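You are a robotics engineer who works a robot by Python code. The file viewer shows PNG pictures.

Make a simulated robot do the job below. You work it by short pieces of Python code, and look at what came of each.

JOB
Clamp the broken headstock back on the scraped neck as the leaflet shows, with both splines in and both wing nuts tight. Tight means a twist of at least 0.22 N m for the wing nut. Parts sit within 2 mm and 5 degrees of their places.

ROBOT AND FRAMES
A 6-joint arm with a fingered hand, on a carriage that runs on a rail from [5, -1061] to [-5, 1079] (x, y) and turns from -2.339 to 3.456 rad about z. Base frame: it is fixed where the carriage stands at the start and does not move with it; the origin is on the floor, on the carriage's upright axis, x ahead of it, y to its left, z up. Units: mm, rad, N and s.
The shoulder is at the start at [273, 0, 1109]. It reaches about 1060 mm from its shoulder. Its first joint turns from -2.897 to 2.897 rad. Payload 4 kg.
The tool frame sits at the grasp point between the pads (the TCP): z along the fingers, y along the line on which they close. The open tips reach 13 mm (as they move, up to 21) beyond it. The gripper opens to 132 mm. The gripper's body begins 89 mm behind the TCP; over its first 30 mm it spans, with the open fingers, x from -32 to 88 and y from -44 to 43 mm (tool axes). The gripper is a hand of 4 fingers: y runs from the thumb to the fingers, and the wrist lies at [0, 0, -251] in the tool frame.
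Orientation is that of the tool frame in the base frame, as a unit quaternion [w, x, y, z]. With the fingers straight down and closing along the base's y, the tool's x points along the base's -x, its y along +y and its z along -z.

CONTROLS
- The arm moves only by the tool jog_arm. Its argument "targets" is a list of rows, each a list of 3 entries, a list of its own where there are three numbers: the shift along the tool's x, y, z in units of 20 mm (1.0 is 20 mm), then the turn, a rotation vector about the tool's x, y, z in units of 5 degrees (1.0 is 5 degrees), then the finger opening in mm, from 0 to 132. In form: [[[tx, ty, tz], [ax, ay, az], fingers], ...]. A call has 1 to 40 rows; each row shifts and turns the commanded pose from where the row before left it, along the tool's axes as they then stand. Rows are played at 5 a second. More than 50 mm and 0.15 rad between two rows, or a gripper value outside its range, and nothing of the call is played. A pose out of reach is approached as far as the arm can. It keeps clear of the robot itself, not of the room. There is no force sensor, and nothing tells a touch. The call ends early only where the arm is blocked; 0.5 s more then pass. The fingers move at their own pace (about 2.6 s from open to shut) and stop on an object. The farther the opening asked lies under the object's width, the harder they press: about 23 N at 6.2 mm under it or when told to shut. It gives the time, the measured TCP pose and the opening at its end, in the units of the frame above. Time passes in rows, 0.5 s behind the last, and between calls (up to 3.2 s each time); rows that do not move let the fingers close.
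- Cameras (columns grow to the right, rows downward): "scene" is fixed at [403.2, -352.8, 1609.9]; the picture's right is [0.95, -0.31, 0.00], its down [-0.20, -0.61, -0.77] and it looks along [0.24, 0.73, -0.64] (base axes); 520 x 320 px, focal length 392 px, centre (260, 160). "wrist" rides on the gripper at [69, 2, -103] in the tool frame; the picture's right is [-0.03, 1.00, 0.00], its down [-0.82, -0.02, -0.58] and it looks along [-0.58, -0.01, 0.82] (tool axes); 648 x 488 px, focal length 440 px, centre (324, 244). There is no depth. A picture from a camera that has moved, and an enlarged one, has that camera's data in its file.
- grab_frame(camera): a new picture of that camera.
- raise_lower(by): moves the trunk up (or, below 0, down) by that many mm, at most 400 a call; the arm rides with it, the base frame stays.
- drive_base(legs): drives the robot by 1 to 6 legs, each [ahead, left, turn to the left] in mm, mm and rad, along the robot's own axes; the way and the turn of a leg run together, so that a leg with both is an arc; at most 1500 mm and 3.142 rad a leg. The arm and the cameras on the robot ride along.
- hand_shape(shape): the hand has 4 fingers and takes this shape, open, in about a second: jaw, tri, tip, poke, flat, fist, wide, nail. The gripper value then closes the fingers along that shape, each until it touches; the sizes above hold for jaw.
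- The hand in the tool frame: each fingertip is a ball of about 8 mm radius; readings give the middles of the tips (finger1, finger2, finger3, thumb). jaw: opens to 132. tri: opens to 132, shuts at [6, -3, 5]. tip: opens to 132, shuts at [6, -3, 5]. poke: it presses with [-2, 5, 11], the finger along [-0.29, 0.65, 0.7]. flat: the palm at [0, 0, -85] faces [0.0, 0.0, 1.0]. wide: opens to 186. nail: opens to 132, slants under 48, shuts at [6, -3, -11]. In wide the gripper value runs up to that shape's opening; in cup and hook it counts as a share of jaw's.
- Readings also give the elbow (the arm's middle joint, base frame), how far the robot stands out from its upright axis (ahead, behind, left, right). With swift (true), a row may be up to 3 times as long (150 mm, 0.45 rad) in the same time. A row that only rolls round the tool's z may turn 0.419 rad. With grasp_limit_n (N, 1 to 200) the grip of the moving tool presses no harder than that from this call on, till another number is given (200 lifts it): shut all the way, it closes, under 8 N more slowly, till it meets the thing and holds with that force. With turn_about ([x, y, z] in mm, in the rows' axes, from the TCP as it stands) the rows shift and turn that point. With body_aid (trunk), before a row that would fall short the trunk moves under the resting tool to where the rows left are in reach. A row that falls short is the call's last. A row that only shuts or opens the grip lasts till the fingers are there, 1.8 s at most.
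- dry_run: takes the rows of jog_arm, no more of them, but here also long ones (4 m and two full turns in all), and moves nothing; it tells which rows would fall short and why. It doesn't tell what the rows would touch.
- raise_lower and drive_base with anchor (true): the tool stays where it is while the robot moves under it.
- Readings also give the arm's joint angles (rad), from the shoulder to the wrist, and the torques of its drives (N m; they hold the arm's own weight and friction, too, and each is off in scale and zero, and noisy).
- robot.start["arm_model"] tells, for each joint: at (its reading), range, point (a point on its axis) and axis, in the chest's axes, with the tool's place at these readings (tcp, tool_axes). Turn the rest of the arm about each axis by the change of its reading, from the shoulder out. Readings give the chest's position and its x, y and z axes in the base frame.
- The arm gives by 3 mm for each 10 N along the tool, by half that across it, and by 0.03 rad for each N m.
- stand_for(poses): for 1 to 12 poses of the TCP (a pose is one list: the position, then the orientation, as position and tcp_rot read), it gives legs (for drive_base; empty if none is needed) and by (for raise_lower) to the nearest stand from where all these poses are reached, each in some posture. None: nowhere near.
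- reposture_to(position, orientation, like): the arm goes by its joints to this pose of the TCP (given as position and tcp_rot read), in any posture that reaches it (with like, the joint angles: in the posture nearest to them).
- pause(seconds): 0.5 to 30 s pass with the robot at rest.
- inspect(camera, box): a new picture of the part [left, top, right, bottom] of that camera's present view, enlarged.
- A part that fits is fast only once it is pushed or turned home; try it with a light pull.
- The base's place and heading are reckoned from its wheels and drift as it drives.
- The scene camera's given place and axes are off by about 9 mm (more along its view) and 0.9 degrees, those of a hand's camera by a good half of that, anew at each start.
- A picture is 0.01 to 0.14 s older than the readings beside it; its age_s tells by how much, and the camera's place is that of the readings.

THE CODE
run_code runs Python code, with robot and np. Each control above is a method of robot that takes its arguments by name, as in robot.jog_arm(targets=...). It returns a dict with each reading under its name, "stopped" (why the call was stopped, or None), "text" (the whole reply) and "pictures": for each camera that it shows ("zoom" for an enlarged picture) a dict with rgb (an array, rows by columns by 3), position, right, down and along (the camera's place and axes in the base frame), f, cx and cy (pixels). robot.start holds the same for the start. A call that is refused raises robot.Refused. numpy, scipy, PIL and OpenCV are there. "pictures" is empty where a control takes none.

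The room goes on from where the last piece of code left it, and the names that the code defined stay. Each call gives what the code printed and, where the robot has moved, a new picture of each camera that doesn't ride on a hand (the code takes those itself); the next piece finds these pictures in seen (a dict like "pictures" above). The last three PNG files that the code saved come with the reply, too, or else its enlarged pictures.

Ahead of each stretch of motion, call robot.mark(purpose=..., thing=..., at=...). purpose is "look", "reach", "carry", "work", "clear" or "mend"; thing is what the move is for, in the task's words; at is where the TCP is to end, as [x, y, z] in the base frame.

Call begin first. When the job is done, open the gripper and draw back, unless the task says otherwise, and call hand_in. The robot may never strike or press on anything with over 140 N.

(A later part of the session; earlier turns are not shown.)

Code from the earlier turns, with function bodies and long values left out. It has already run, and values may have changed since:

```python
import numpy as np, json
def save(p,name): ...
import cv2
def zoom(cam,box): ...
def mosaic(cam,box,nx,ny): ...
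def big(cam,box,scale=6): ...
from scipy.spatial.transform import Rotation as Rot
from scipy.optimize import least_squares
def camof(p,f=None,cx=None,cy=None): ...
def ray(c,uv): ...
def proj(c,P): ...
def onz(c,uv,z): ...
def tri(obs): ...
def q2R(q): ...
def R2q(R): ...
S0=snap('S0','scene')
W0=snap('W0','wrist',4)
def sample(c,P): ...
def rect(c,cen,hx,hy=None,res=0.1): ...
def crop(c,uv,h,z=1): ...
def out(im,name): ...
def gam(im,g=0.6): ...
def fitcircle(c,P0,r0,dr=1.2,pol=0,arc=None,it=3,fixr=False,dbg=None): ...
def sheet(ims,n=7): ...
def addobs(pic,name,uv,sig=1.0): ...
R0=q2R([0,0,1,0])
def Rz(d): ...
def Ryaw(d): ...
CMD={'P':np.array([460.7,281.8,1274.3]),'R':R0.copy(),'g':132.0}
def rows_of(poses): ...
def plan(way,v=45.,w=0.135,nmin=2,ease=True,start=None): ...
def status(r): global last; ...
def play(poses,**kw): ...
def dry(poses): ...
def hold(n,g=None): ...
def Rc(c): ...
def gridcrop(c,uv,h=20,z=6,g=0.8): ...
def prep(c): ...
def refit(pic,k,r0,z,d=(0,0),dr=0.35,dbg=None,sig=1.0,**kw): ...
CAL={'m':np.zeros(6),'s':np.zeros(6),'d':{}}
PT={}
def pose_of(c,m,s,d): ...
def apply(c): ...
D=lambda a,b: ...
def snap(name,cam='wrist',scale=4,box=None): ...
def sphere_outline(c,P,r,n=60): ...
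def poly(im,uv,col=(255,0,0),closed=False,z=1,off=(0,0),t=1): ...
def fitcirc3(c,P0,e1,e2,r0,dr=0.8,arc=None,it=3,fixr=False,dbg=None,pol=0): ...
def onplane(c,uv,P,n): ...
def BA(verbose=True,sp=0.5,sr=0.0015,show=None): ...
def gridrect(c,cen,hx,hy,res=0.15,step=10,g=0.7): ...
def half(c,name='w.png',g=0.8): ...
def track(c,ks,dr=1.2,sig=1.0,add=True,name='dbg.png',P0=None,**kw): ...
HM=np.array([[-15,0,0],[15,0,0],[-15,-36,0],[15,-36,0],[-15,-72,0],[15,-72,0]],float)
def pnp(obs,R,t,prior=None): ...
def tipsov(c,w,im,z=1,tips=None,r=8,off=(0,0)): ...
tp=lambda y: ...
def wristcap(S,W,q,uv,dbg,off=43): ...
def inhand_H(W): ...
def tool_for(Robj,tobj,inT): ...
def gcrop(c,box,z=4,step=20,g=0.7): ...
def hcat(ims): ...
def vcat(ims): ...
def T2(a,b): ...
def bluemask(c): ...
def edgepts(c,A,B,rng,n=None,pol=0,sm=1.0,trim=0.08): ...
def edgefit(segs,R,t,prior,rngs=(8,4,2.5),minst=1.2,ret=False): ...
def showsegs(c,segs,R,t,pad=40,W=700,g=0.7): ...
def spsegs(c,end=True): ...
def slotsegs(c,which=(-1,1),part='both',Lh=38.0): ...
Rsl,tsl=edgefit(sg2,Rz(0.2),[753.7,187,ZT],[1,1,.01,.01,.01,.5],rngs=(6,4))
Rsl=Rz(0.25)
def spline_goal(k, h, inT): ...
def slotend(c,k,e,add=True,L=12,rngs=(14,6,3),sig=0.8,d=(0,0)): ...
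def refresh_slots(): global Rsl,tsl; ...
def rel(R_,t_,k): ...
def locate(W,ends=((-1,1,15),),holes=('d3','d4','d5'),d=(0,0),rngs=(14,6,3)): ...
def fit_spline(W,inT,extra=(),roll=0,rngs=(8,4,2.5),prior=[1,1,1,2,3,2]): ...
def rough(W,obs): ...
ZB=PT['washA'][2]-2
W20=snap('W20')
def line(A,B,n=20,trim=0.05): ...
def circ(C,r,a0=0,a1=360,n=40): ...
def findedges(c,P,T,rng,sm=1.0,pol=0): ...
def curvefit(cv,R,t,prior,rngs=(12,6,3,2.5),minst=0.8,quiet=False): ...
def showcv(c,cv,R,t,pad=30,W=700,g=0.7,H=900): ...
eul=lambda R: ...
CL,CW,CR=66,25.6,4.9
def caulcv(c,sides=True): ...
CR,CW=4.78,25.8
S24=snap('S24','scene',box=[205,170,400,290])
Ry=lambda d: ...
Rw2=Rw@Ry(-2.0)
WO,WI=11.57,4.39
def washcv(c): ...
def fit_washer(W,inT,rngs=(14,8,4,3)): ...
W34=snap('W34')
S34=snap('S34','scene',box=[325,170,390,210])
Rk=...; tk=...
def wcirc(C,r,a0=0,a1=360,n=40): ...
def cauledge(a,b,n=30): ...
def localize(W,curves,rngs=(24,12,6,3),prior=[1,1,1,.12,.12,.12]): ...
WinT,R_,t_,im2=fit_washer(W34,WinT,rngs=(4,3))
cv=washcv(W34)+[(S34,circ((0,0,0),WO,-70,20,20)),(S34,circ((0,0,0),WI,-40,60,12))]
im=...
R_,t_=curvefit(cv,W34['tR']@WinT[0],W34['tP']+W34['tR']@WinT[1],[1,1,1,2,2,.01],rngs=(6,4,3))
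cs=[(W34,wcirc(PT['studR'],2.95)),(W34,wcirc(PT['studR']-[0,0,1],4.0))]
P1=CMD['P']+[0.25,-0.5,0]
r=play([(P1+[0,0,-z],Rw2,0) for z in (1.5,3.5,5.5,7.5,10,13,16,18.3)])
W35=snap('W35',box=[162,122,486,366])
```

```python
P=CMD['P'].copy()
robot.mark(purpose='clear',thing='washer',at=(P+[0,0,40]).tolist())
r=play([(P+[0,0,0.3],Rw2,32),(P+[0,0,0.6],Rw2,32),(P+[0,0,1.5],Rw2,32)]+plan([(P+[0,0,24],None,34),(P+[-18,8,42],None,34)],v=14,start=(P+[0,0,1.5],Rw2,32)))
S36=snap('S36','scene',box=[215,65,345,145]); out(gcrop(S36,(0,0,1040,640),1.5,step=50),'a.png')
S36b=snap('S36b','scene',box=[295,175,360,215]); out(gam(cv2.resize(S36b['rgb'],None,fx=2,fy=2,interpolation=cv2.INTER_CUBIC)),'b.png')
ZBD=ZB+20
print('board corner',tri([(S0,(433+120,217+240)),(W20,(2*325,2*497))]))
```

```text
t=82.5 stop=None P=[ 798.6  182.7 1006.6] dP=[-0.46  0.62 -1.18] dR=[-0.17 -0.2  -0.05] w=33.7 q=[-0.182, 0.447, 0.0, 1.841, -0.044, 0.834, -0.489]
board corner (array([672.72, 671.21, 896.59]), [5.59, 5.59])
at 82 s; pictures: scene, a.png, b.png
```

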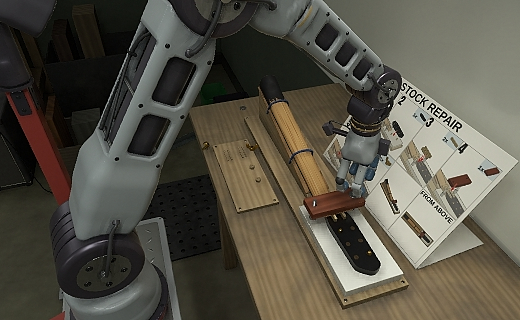

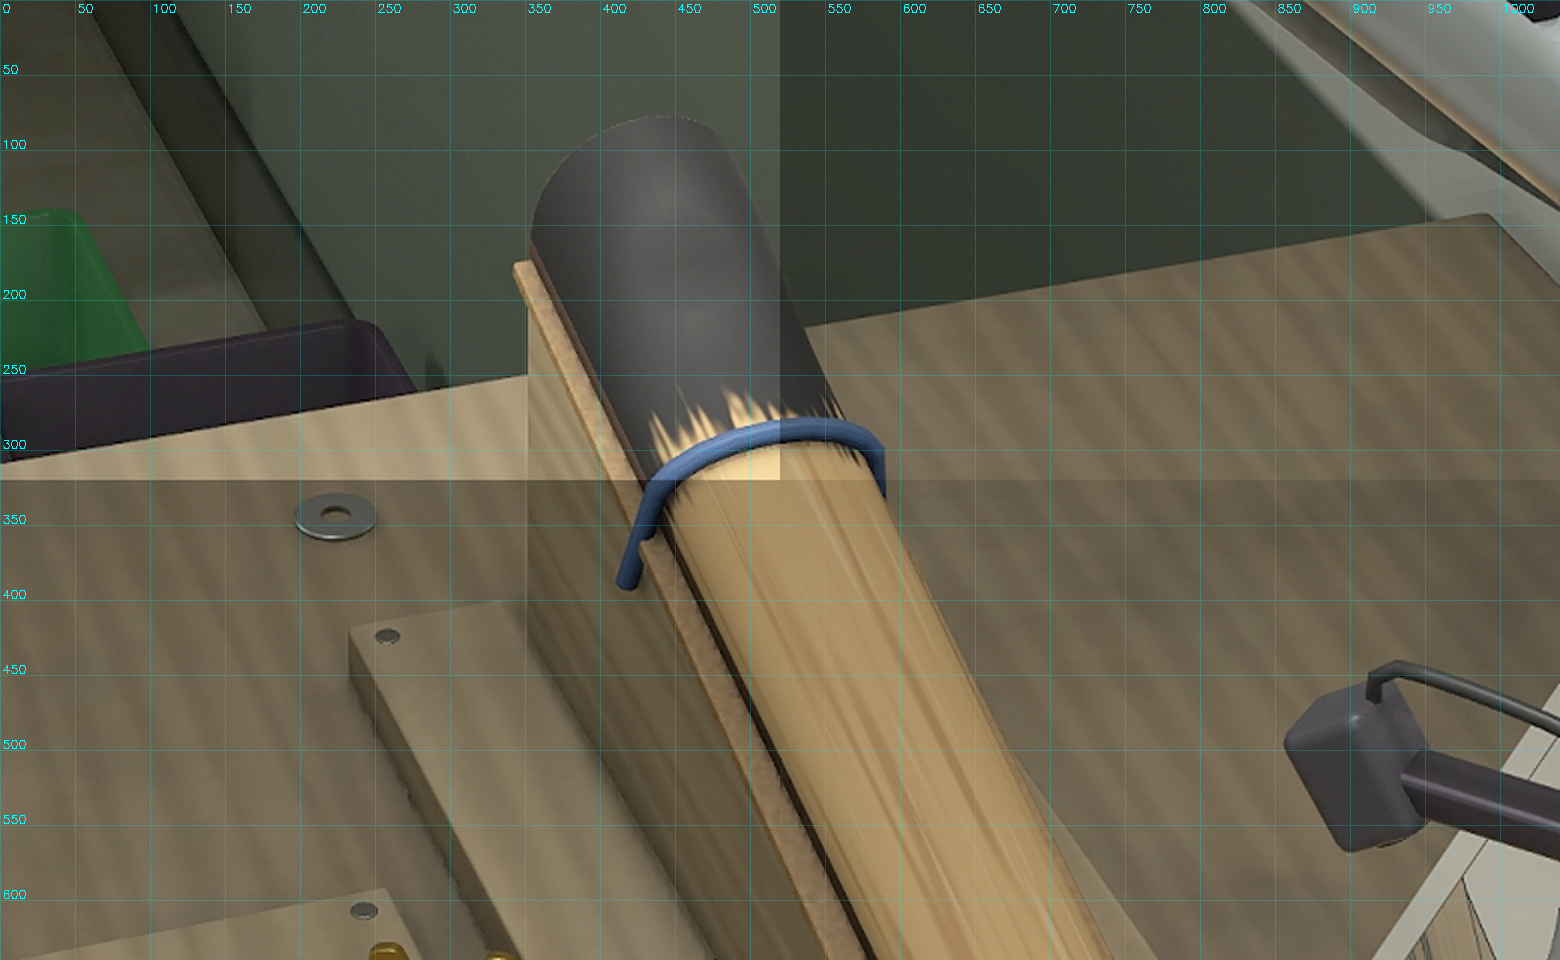

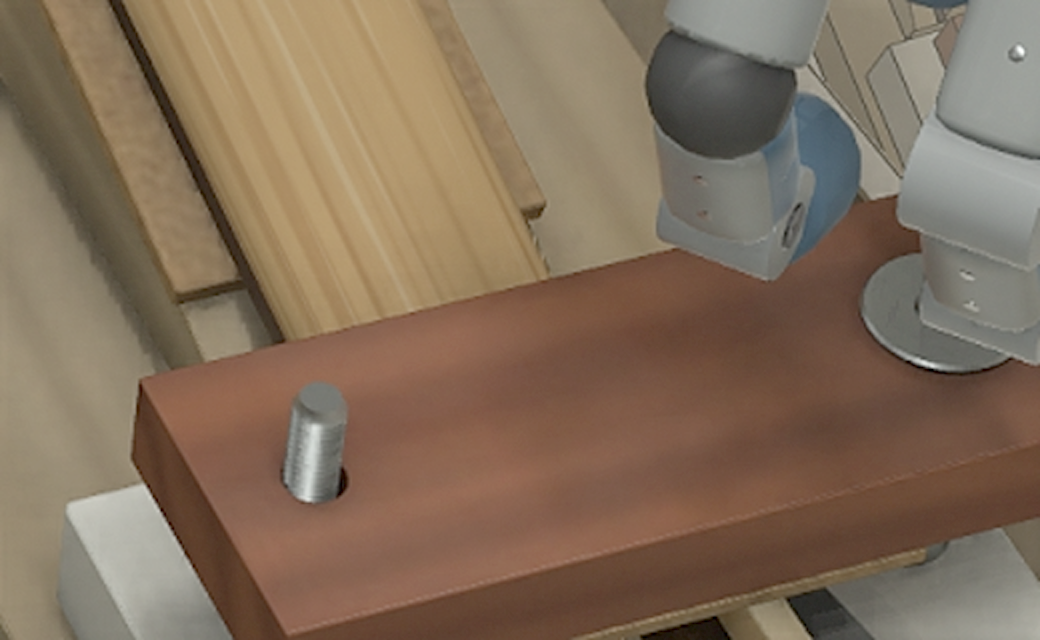

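```python
wB,r_,_=fitcircle(S36,onz(S36,(223.5,343),ZB+2),4.39,dr=.8,fixr=True); print('washB',wB)
bb=onz(S36,(233,450),ZB); print('board foot',bb,'top',onplane(S36,(232,418),bb,np.array([0,1.,0])))
zb=onplane(S36,(232,418),bb,np.array([0,1.,0]))[2]
wf=onz(S36,(350,425),zb); print('wedge foot',wf,'wedge top',onplane(S36,(352,200),wf,np.array([1.,0,0])),'cork',onplane(S36,(342,176),wf-[2,0,0],np.array([1.,0,0])))
for uv in ((440,78),(530,278)): print('neck top',onplane(S36,uv,np.array([752.,0,0]),np.array([1.,0,0])))
print('neck band',onplane(S0,(920+120,475+240),np.array([753.,0,0]),np.array([1.,0,0])),'far edge',onz(S36,(200,275),ZB))
```

```text
washB [695.45 751.4  883.71]
board foot [677.49 675.16 881.71] top [677.48 675.16 897.46]
wedge foot [721.74 655.59 897.46] wedge top [ 721.74  652.59 1003.03] cork [ 719.74  658.91 1010.38]
neck top [ 752.    639.44 1056.52]
neck top [ 752.    539.79 1028.08]
neck band [753.   360.87 983.25] far edge [701.53 811.27 881.71]
at 82 s; pictures: none, as the robot has not moved
```

```python
Rw3=Ryaw(-10)@Ry(-2.0)
WG=np.array([17.9,-0.7,-4.8])
T=wB-Rw3@WG; print(T)
robot.mark(purpose='reach',thing='washer',at=T.tolist())
pl=plan([([700,255,1028],Ryaw(-38)@Ry(-2),34),([635,480,1025],Ryaw(-20)@Ry(-2),34),([645,690,985],Rw3,34),(T+[-10,-3,50],None,34),(T+[0,0,10],None,34)],v=[40,46,46,35,16]); dry(pl)
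r=play(pl); print(r['fingertips'],r['joint torques'])
W37=snap('W37',box=[162,122,486,366])
def washfull(c): return [(c,circ((0,0,0),WI)),(c,circ((0,0,0),WO),)]
cv=washcv(W37); R_,t_=curvefit(cv,Rz(-10),wB,[2,2,2,.3,.3,.01],rngs=(30,16,8,4,3),minst=.5); print(t_,W37['tR'].T@(t_-W37['tP']),W37['TP']-CMD['P'])
out(hcat([showcv(W37,cv,R_,t_,pad=300,W=1100)]),'a.png')
```

```text
[713.35 748.96 879.54]
21 every row is in reach
fingertips at the last pose, as now bent (base frame): [[700.0, 776.0, 898.0], [735.0, 770.0, 900.0], [726.0, 721.0, 900.0], [691.0, 727.0, 898.0]]
t=87.1 stop=None P=[713.9 749.  888.4] dP=[ 0.55  0.04 -1.14] dR=[-0.06 -0.07 -0.1 ] w=33.7 q=[-0.988, 1.244, 0.0, 0.614, -0.035, 1.269, -0.396]
[[17.7, 25.0, -10.6], [-18.2, 25.0, -10.7], [-18.5, -25.1, -11.2], [18.3, -25.0, -11.1]] [-0.47, -34.5, -0.56, -8.26, -0.05, 0.0, 0.04]
curves [(33, -0.4, 2.0), (20, 0.3, 0.3), (20, -0.3, 0.4)] shift [-1.92 -1.04  3.  ] [-0.01 -0.17 -0.  ]
[693.38 750.71 886.71] [19.93 -2.33  1.92] [-0.03  0.59 -0.16]
at 87 s; pictures: scene, a.png
```

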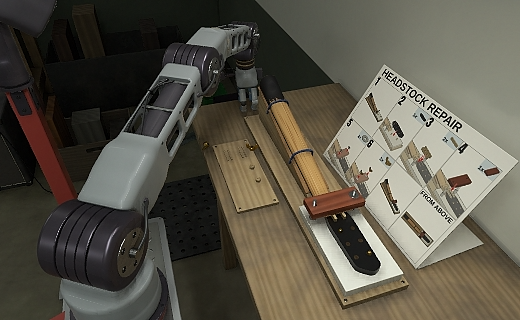

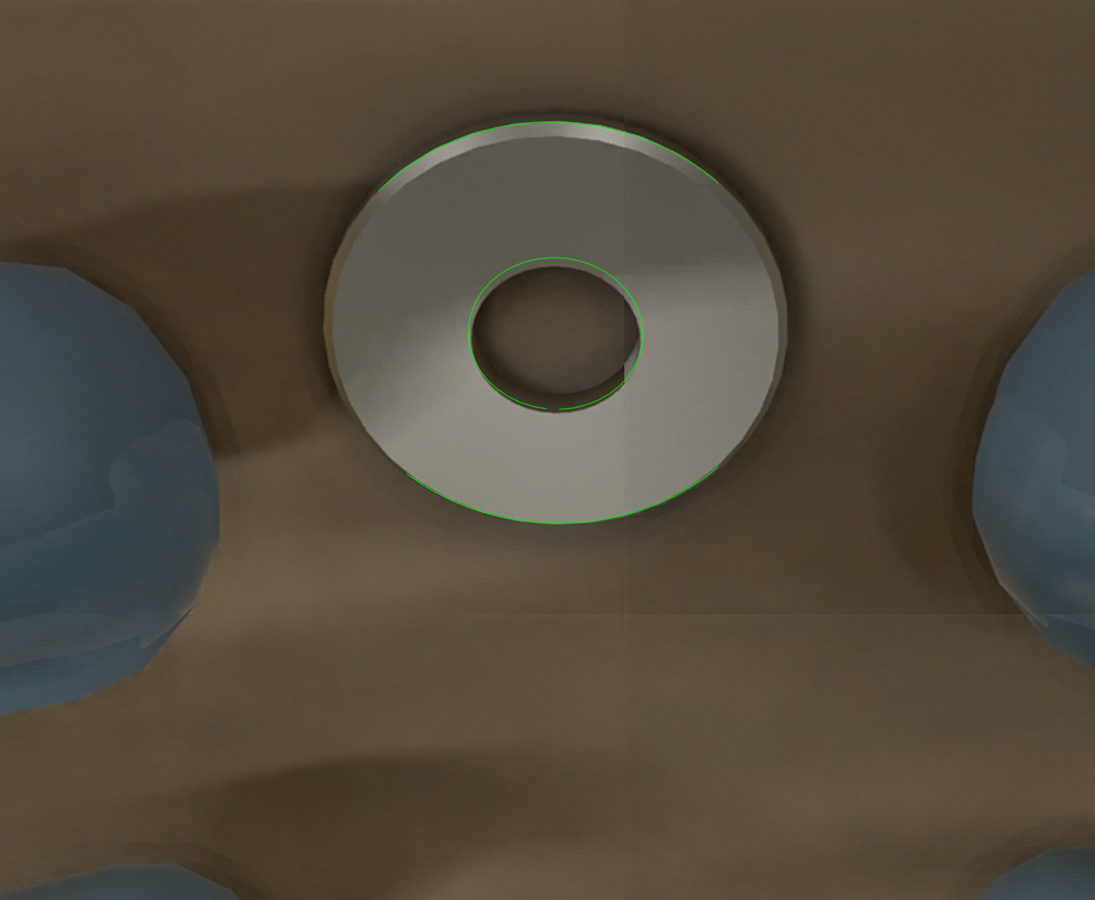

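```python
Pw,r_,_=fitcircle(W37,wB,4.39,dr=1.5); print(Pw,r_)
R_,t_=curvefit(cv,Rz(-10),Pw,[2,2,2,.3,.3,.01],rngs=(4,3,2.5),minst=.5); e=W37['tR'].T@(t_-W37['tP']); print(t_,e)
dW=W37['tR']@(e-WG); print(dW)
T=CMD['P']+dW+[0,0,-1.6]
P=CMD['P'].copy()
pl=[(np.r_[T[:2],T[2]+z],Rw3,34) for z in (8,5,2.2,0)]
r=play(pl,grasp_limit_n=7); print(r['fingertips'],r['joint torques'])
r=play(hold(4,0),grasp_limit_n=7); print(r['fingertips'],r['joint torques'])
W38=snap('W38',box=[162,122,486,366]); out(gam(W38['rgb']),'w.png')
T_,R_,t_,im=fit_washer(W38,WinT); print(W38['TP']-CMD['P'])
```

```text
[695.45 750.2  883.71] 4.39565970949465
curves [(40, 0.2, 0.3), (20, -0.2, 0.2), (20, -0.0, 0.0)] shift [ 0.03  0.01 -0.01] [ 0.05 -0.04 -0.  ]
[695.48 750.21 883.7 ] [17.89 -2.47  5.  ]
[ 0.07 -1.8  -9.8 ]
t=88.1 stop=None P=[713.6 746.7 877.7] dP=[ 0.18 -0.46 -0.44] dR=[-0.06 -0.07 -0.1 ] w=33.7 q=[-0.986, 1.243, 0.0, 0.644, -0.035, 1.239, -0.396]
[[17.7, 25.0, -10.6], [-18.2, 25.0, -10.7], [-18.5, -25.1, -11.2], [18.3, -25.0, -11.1]] [-0.64, -32.07, -0.19, -7.86, 0.15, -0.1, -0.02]
t=89.4 stop=None P=[713.1 747.6 877.2] dP=[-0.32  0.44 -0.94] dR=[-0.06 -0.07 -0.1 ] w=12.6 q=[-0.986, 1.244, 0.0, 0.642, -0.033, 1.241, -0.398]
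[[18.3, 15.6, -11.2], [-17.4, 8.9, -11.2], [-18.2, -9.3, -10.7], [17.8, -17.6, -10.9]] [-0.91, -33.1, -0.66, -8.03, -0.1, -0.01, 0.13]
curves [(32, 0.5, 1.9), (20, 0.1, 0.2), (18, -0.2, 0.4)] shift [-1.59  0.03  3.09] [-0.78  0.54 -0.  ]
normal [-0.01 -0.01  1.  ] at [693.7  748.96 884.76] in tool [19.44 -0.98 -7.66] [-0.03 -0.01 -1.  ]
[-0.15 -0.65 -0.35]
at 89 s; pictures: scene, w.png
```

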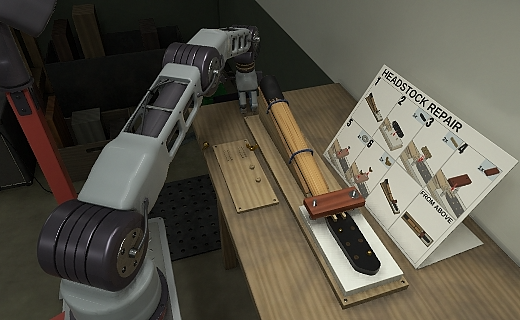

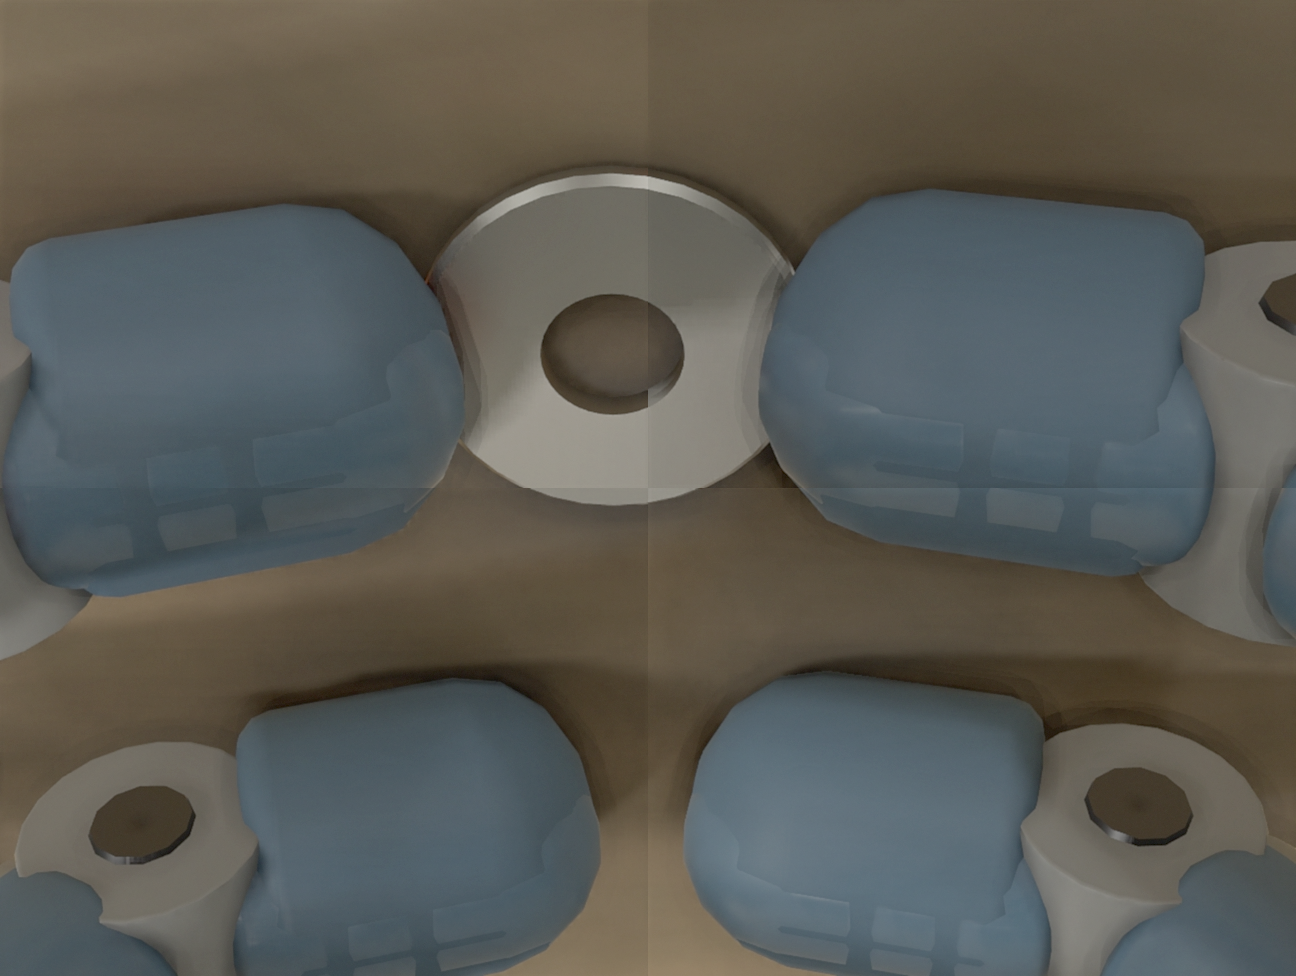

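```python
robot.mark(purpose='carry',thing='washer',at=[722,185,966])
P=CMD['P'].copy()
r=play([(P+[0,0,z],Rw3,0) for z in (0.7,1.4,2.4,4,7,12)]); print(r['fingertips'],r['joint torques'])
W39=snap('W39',box=[162,122,486,366])
WinT,R_,t_,im=fit_washer(W39,WinT,rngs=(6,4,3)); out(im,'w.png')
```

```text
t=91.0 stop=None P=[712.5 747.1 888.6] dP=[-0.92 -0.06 -1.54] dR=[ 0.06 -0.08 -0.1 ] w=7.5 q=[-0.988, 1.234, 0.0, 0.634, -0.035, 1.258, -0.396]
[[18.3, 15.6, -11.2], [-18.2, 5.9, -12.5], [-17.7, -5.5, -12.7], [18.7, -16.1, -9.7]] [-0.72, -34.83, -0.05, -8.94, 0.0, 0.09, 0.08]
curves [(28, -0.3, 1.3), (20, 0.2, 0.6), (18, -0.1, 0.3)] shift [-0.4   0.17  0.84] [ 1.37 -2.52  0.  ]
normal [-0.07 -0.03  1.  ] at [694.35 749.4  895.62] in tool [18.31 -0.79 -5.38] [ 0.02 -0.04 -1.  ]
at 91 s; pictures: scene, w.png
```

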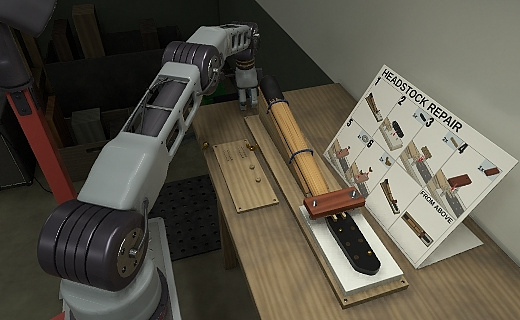

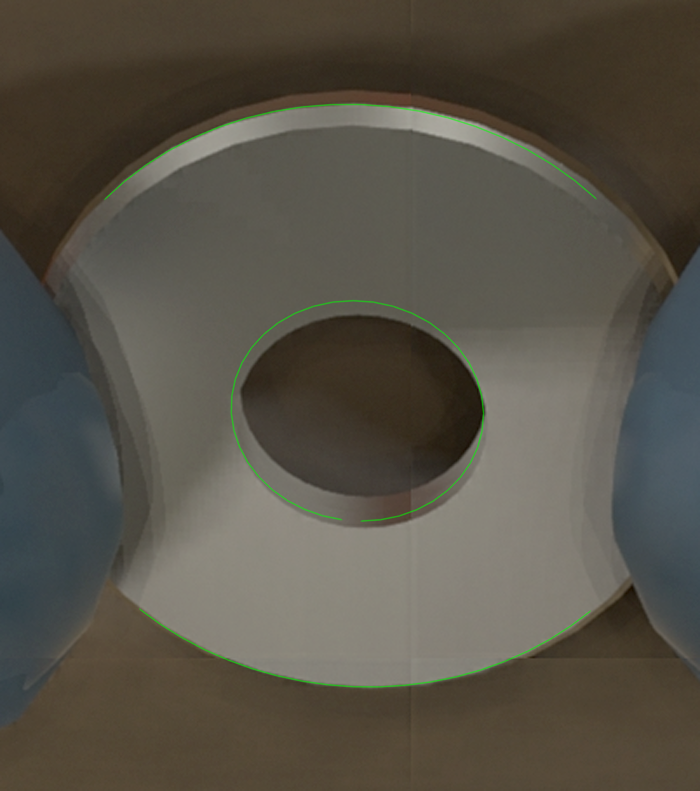

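```python
def fit_washer2(W,inT):
    P0=W['tP']+W['tR']@inT[1]; Rr=W['tR']@inT[0]
    P,r_=fitcirc3(W,P0,Rr[:,0],Rr[:,1],WI,dr=1.0,arc=(-10,190) if False else None)
    return fit_washer(W,(inT[0],W['tR'].T@(P-W['tP'])),rngs=(3,2.5,2.5))
WinT,R_,t_,im=fit_washer2(W39,(Ry(2)@R0.T,np.array([17.6,-0.6,-4.6])))
Pf=PT['studL']+[0,0,2+3.0]-Rw3@WinT[1]-[-0.4,0.5,0.8]; print(Pf)
P=CMD['P'].copy()
pl=plan([(P+[-8,0,35],None,None),([648,700,975],None,None),([635,480,1005],None,None),([680,260,1010],None,None),(Pf+[-4,6,17],None,None),(Pf,None,None)],v=[16,28,38,38,28,9])
r=play(pl); print(r['fingertips'])
W40=snap('W40'); half(W40); print(W40['TP']-CMD['P'])
WinT,R_,t_,im2=fit_washer2(W40,WinT)
S40=snap('S40','scene',box=[285,175,350,215])
out(hcat([im,im2]),'b.png'); out(gam(cv2.resize(S40['rgb'],None,fx=2,fy=2,interpolation=cv2.INTER_CUBIC)),'a.png')
```

```text
curves [(39, 0.2, 0.2), (20, -0.2, 0.2), (19, 0.0, 0.2)] shift [-0.05  0.02  0.08] [ 1.84 -0.86 -0.  ]
normal [-0.02 -0.03  1.  ] at [695.26 749.35 894.94] in tool [17.43 -0.69 -4.67] [-0.02 -0.03 -1.  ]
[721.86 184.39 982.98]
t=96.2 stop=None P=[720.2 185.2 982.7] dP=[-1.66  0.81 -0.28] dR=[ 0.06 -0.08 -0.1 ] w=6.8 q=[-0.208, 0.335, 0.0, 2.11, -0.021, 0.661, -1.171]
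[[18.1, 16.0, -10.2], [-18.2, 5.9, -12.5], [-17.7, -5.5, -12.7], [18.2, -15.3, -10.9]]
[-0.31  0.41  2.03]
curves [(39, 0.3, 0.4), (20, -0.4, 0.4), (19, 0.4, 0.4)] shift [ 0.4  -0.08 -0.64] [-3.76 -1.97 -0.  ]
normal [-0.05  0.04  1.  ] at [704.86 188.23 988.42] in tool [16.89  0.48 -4.06] [ 0.01  0.03 -1.  ]
at 96 s; pictures: scene, w.png, b.png, a.png
```

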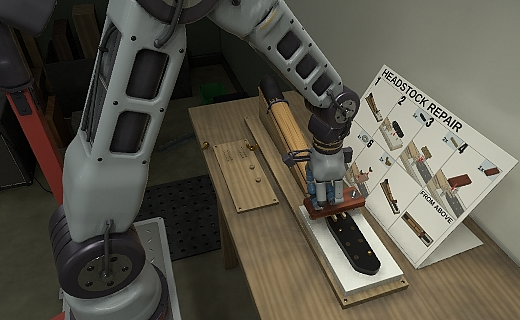

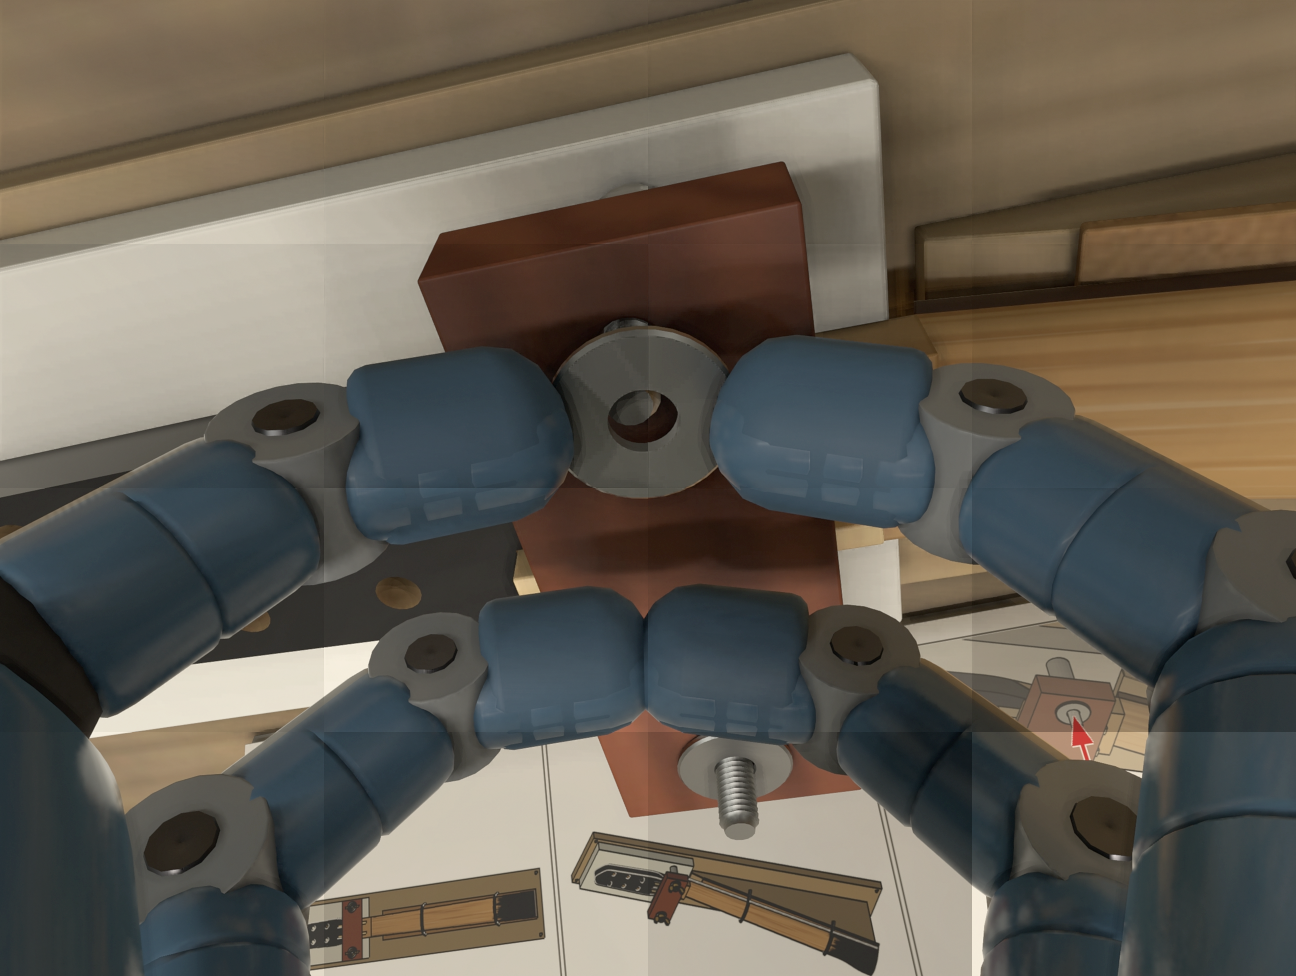

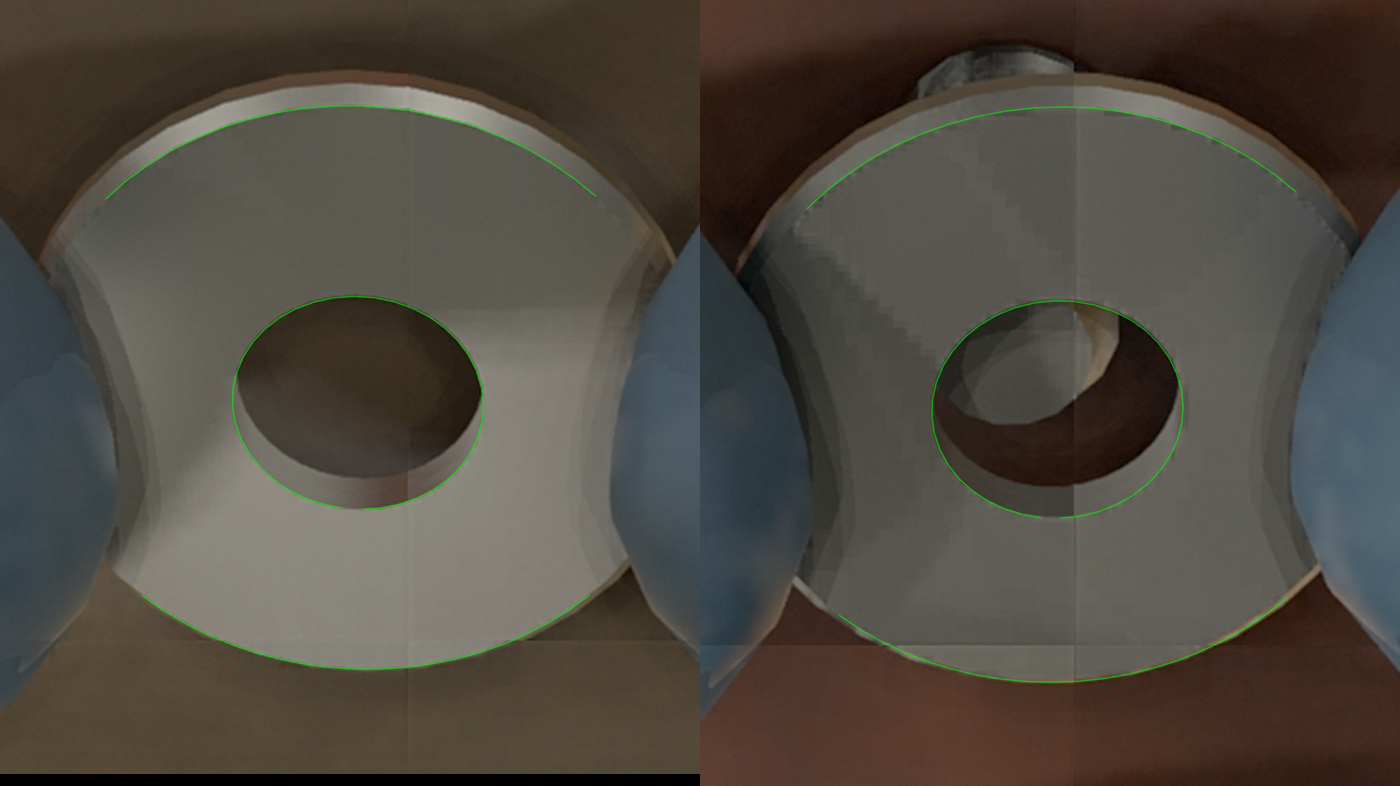

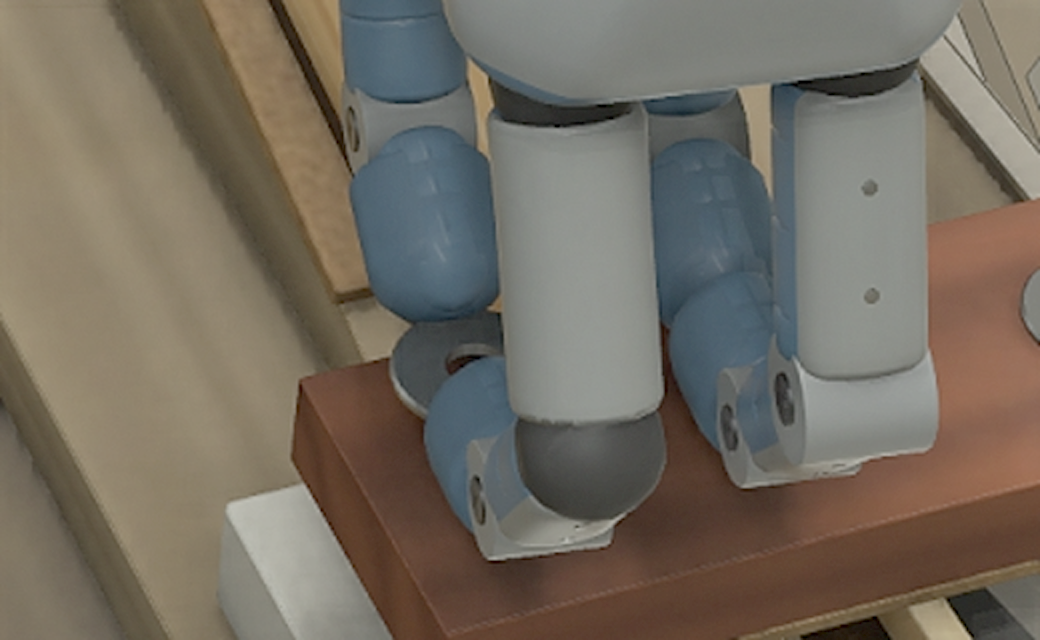

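```python
d2=tsl+Rsl@(HM[1]+[0,-67,0])
def stud_pose(W,items):
    """items: (world point, half-size pixel); first pose from hand picks"""
    def f(x):
        P,R,_,_=pose_of(W,CAL['m'],CAL['s'],x); e=[]
        for X,uv in items:
            q=(X-P)@R; e+=list((np.array([W['cx'],W['cy']])+W['f']*q[:2]/q[2]-np.array(uv)*W['f']/880.45)/1.5)
        return np.r_[e,x[:3]/1.0,x[3:]/0.002]
    CAL['d'][W['name']]=least_squares(f,np.zeros(6),x_scale=[1,1,1,.002,.002,.002]).x; apply(W)
stud_pose(W40,[(PT['studR'],(739,830.5)),(d2,(398,593)),(PT['studL'],(631,405))])
im=localize(W40,[wcirc(d2,5),wcirc(PT['studL'],2.95,-10-70,-10+100,50),wcirc(PT['studR'],2.95)],rngs=(8,5,3),prior=[.7,.7,.7,.1,.1,.1])
cv=washcv(W40)+[(S40,circ((0,0,0),WO,150,230,20)),(S40,circ((0,0,0),WI,60,170,12))]
Rr=W40['tR']@WinT[0]; R_,t_=curvefit(cv,Rr,W40['tP']+W40['tR']@WinT[1],[1,1,1,2,2,.01],rngs=(3,3,2.5)); print(t_-PT['studL'],W40['tR'].T@(t_-W40['tP']),R_[:,2])
cs=[(W40,wcirc(PT['studL'],2.95)),(W40,wcirc(PT['studL']-[0,0,1],4.0))]
out(hcat([showcv(W40,cs,np.eye(3),np.zeros(3),pad=40,W=600,g=.5),showcv(W40,[(W40,wcirc(PT['studR'],2.95))],np.eye(3),np.zeros(3),W=400),showcv(S40,cv,R_,t_,W=500)]),'a.png')
```

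```text
curves [(40, -0.1, 0.2), (50, -0.1, 0.3), (40, 0.0, 0.0)] shift [-0.06 -0.04  0.28] [ 0.1  -0.03  0.1 ]
true-cmd [-1.11  1.18  0.54] [-0.05 -0.11 -0.01]
curves [(39, -0.0, 0.5), (20, -0.4, 0.4), (19, 0.5, 0.5), (15, -0.2, 0.3), (12, 0.1, 0.2)] shift [-0.33 -0.    0.6 ] [-0.08  0.67  0.  ]
[-0.32  1.81  4.7 ] [17.23  0.5  -4.65] [-0.03  0.04  1.  ]
at 96 s; pictures: a.png
```

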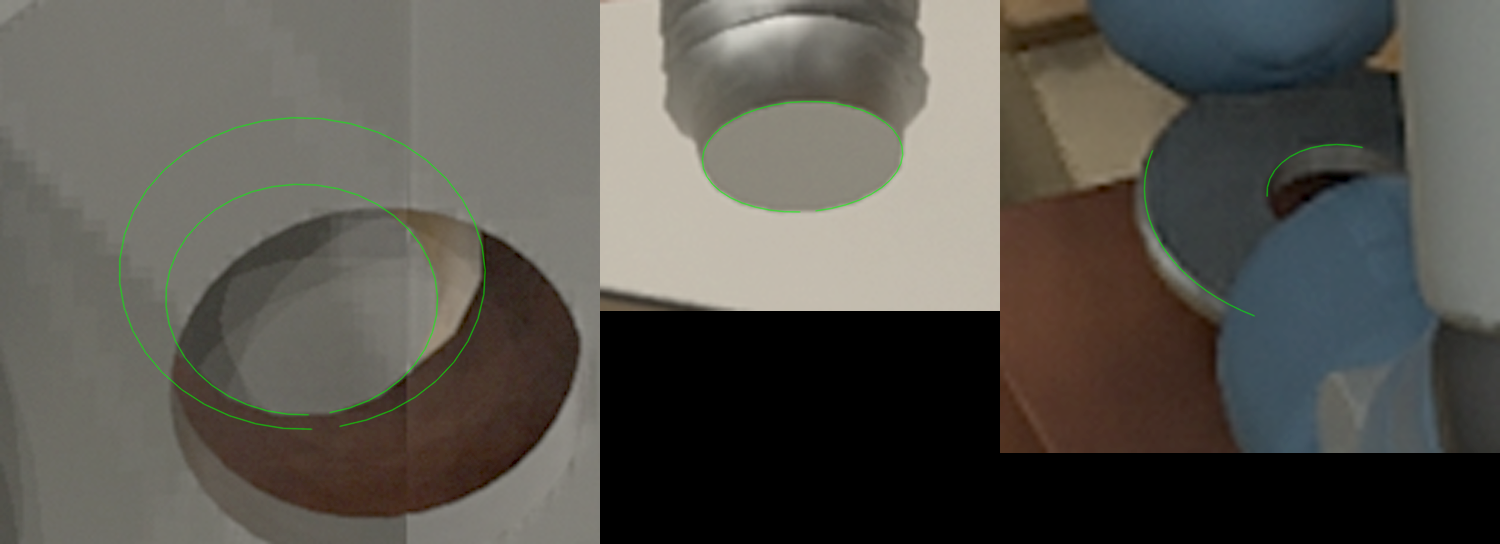

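```python
P1=CMD['P']+[0.25,-1.7,0]
r=play([(P1+[0,0,-z],Rw3,0) for z in (0.3,1.2,2.8,4.6,6.8,9.5,12.5,15,16.8)]); print(r['fingertips'],r['joint torques'])
W41=snap('W41',box=[162,122,486,366]); out(gam(W41['rgb']),'w.png')
```

```text
t=98.4 stop=None P=[719.2 183.  966.9] dP=[-2.91  0.31  0.72] dR=[ 0.06 -0.08 -0.1 ] w=6.8 q=[-0.202, 0.365, 0.0, 2.124, -0.023, 0.618, -1.175]
[[18.1, 16.0, -10.2], [-18.2, 5.9, -12.5], [-17.7, -5.5, -12.7], [18.2, -15.3, -10.9]] [-0.65, -18.84, -0.61, -6.08, -0.13, 0.01, 0.08]
at 98 s; pictures: scene, w.png
```

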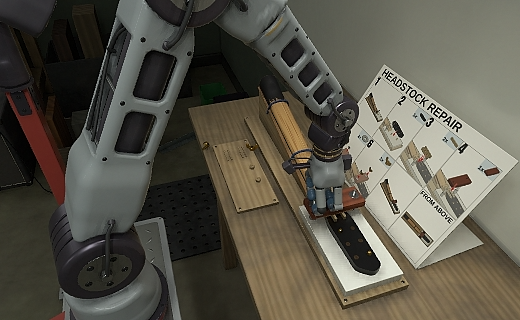

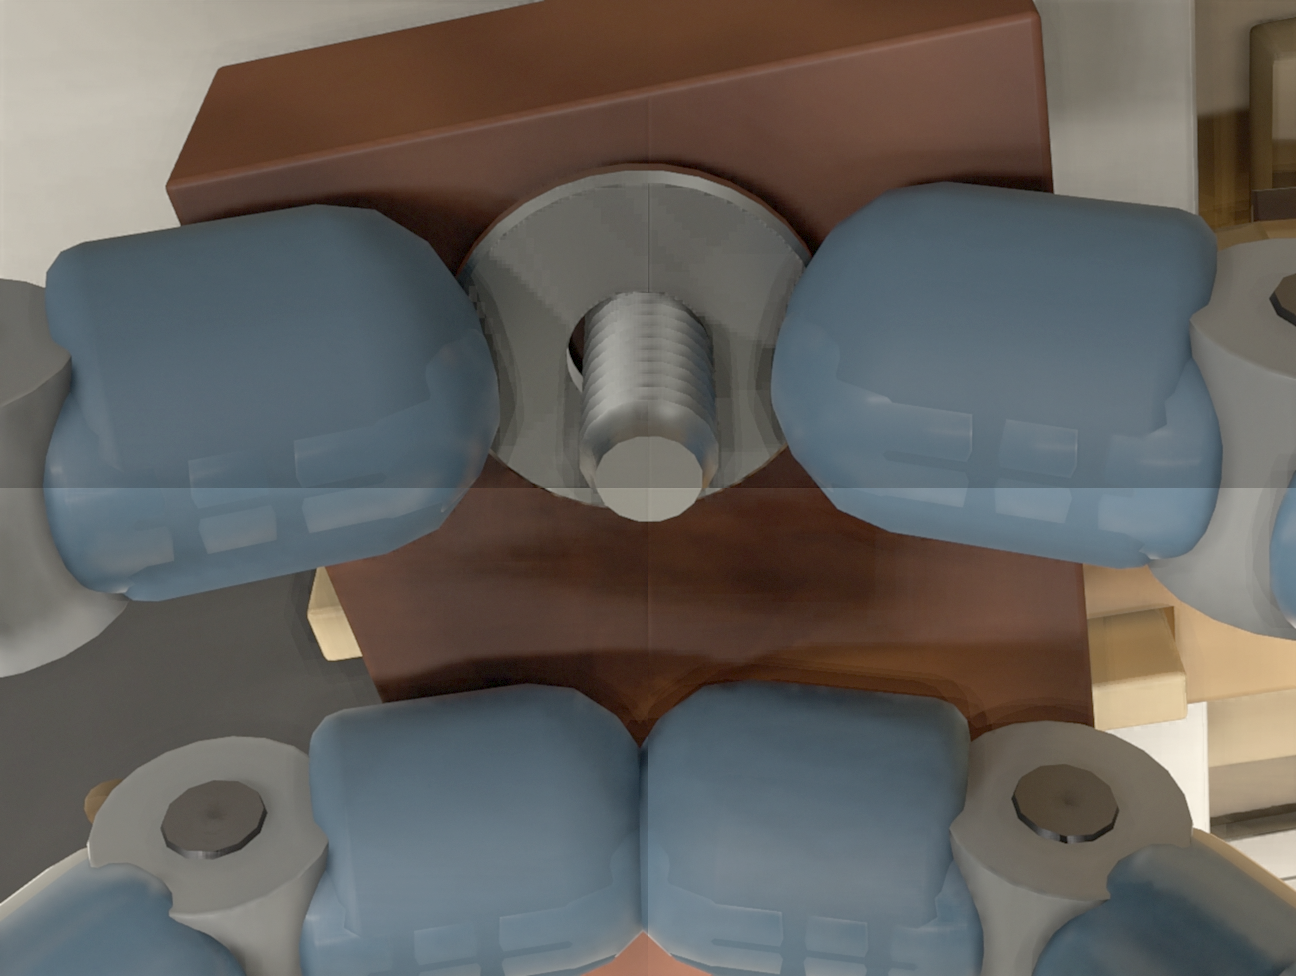

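```python
P=CMD['P'].copy()
robot.mark(purpose='clear',thing='washer',at=(P+[0,0,40]).tolist())
r=play([(P+[0,0,0.3],Rw3,32),(P+[0,0,0.6],Rw3,32),(P+[0,0,1.5],Rw3,32)]+plan([(P+[0,0,24],None,34),(P+[-22,25,48],None,40)],v=16,start=(P+[0,0,1.5],Rw3,32)))
S42=snap('S42','scene',box=[295,175,360,215]); out(gam(cv2.resize(S42['rgb'],None,fx=2,fy=2,interpolation=cv2.INTER_CUBIC)),'b.png')
SN=snap('SN','scene',box=[195,125,260,165])
out(vcat([hcat([gcrop(S0,(550,655,680,740),6,step=10),gcrop(W0,(2010,715,2130,845),5,step=10)]),hcat([gcrop(S0,(205,640,295,730),7,step=10),gcrop(W0,(2330,265,2480,390),5,step=10)])]),'a.png')
```

```text
t=101.8 stop=None P=[ 699.4  207.3 1013.7] dP=[-0.71 -0.39 -0.48] dR=[ 0.06 -0.08 -0.1 ] w=37.6 q=[-0.271, 0.255, 0.0, 2.128, -0.024, 0.726, -1.107]
at 102 s; pictures: scene, b.png, a.png
```

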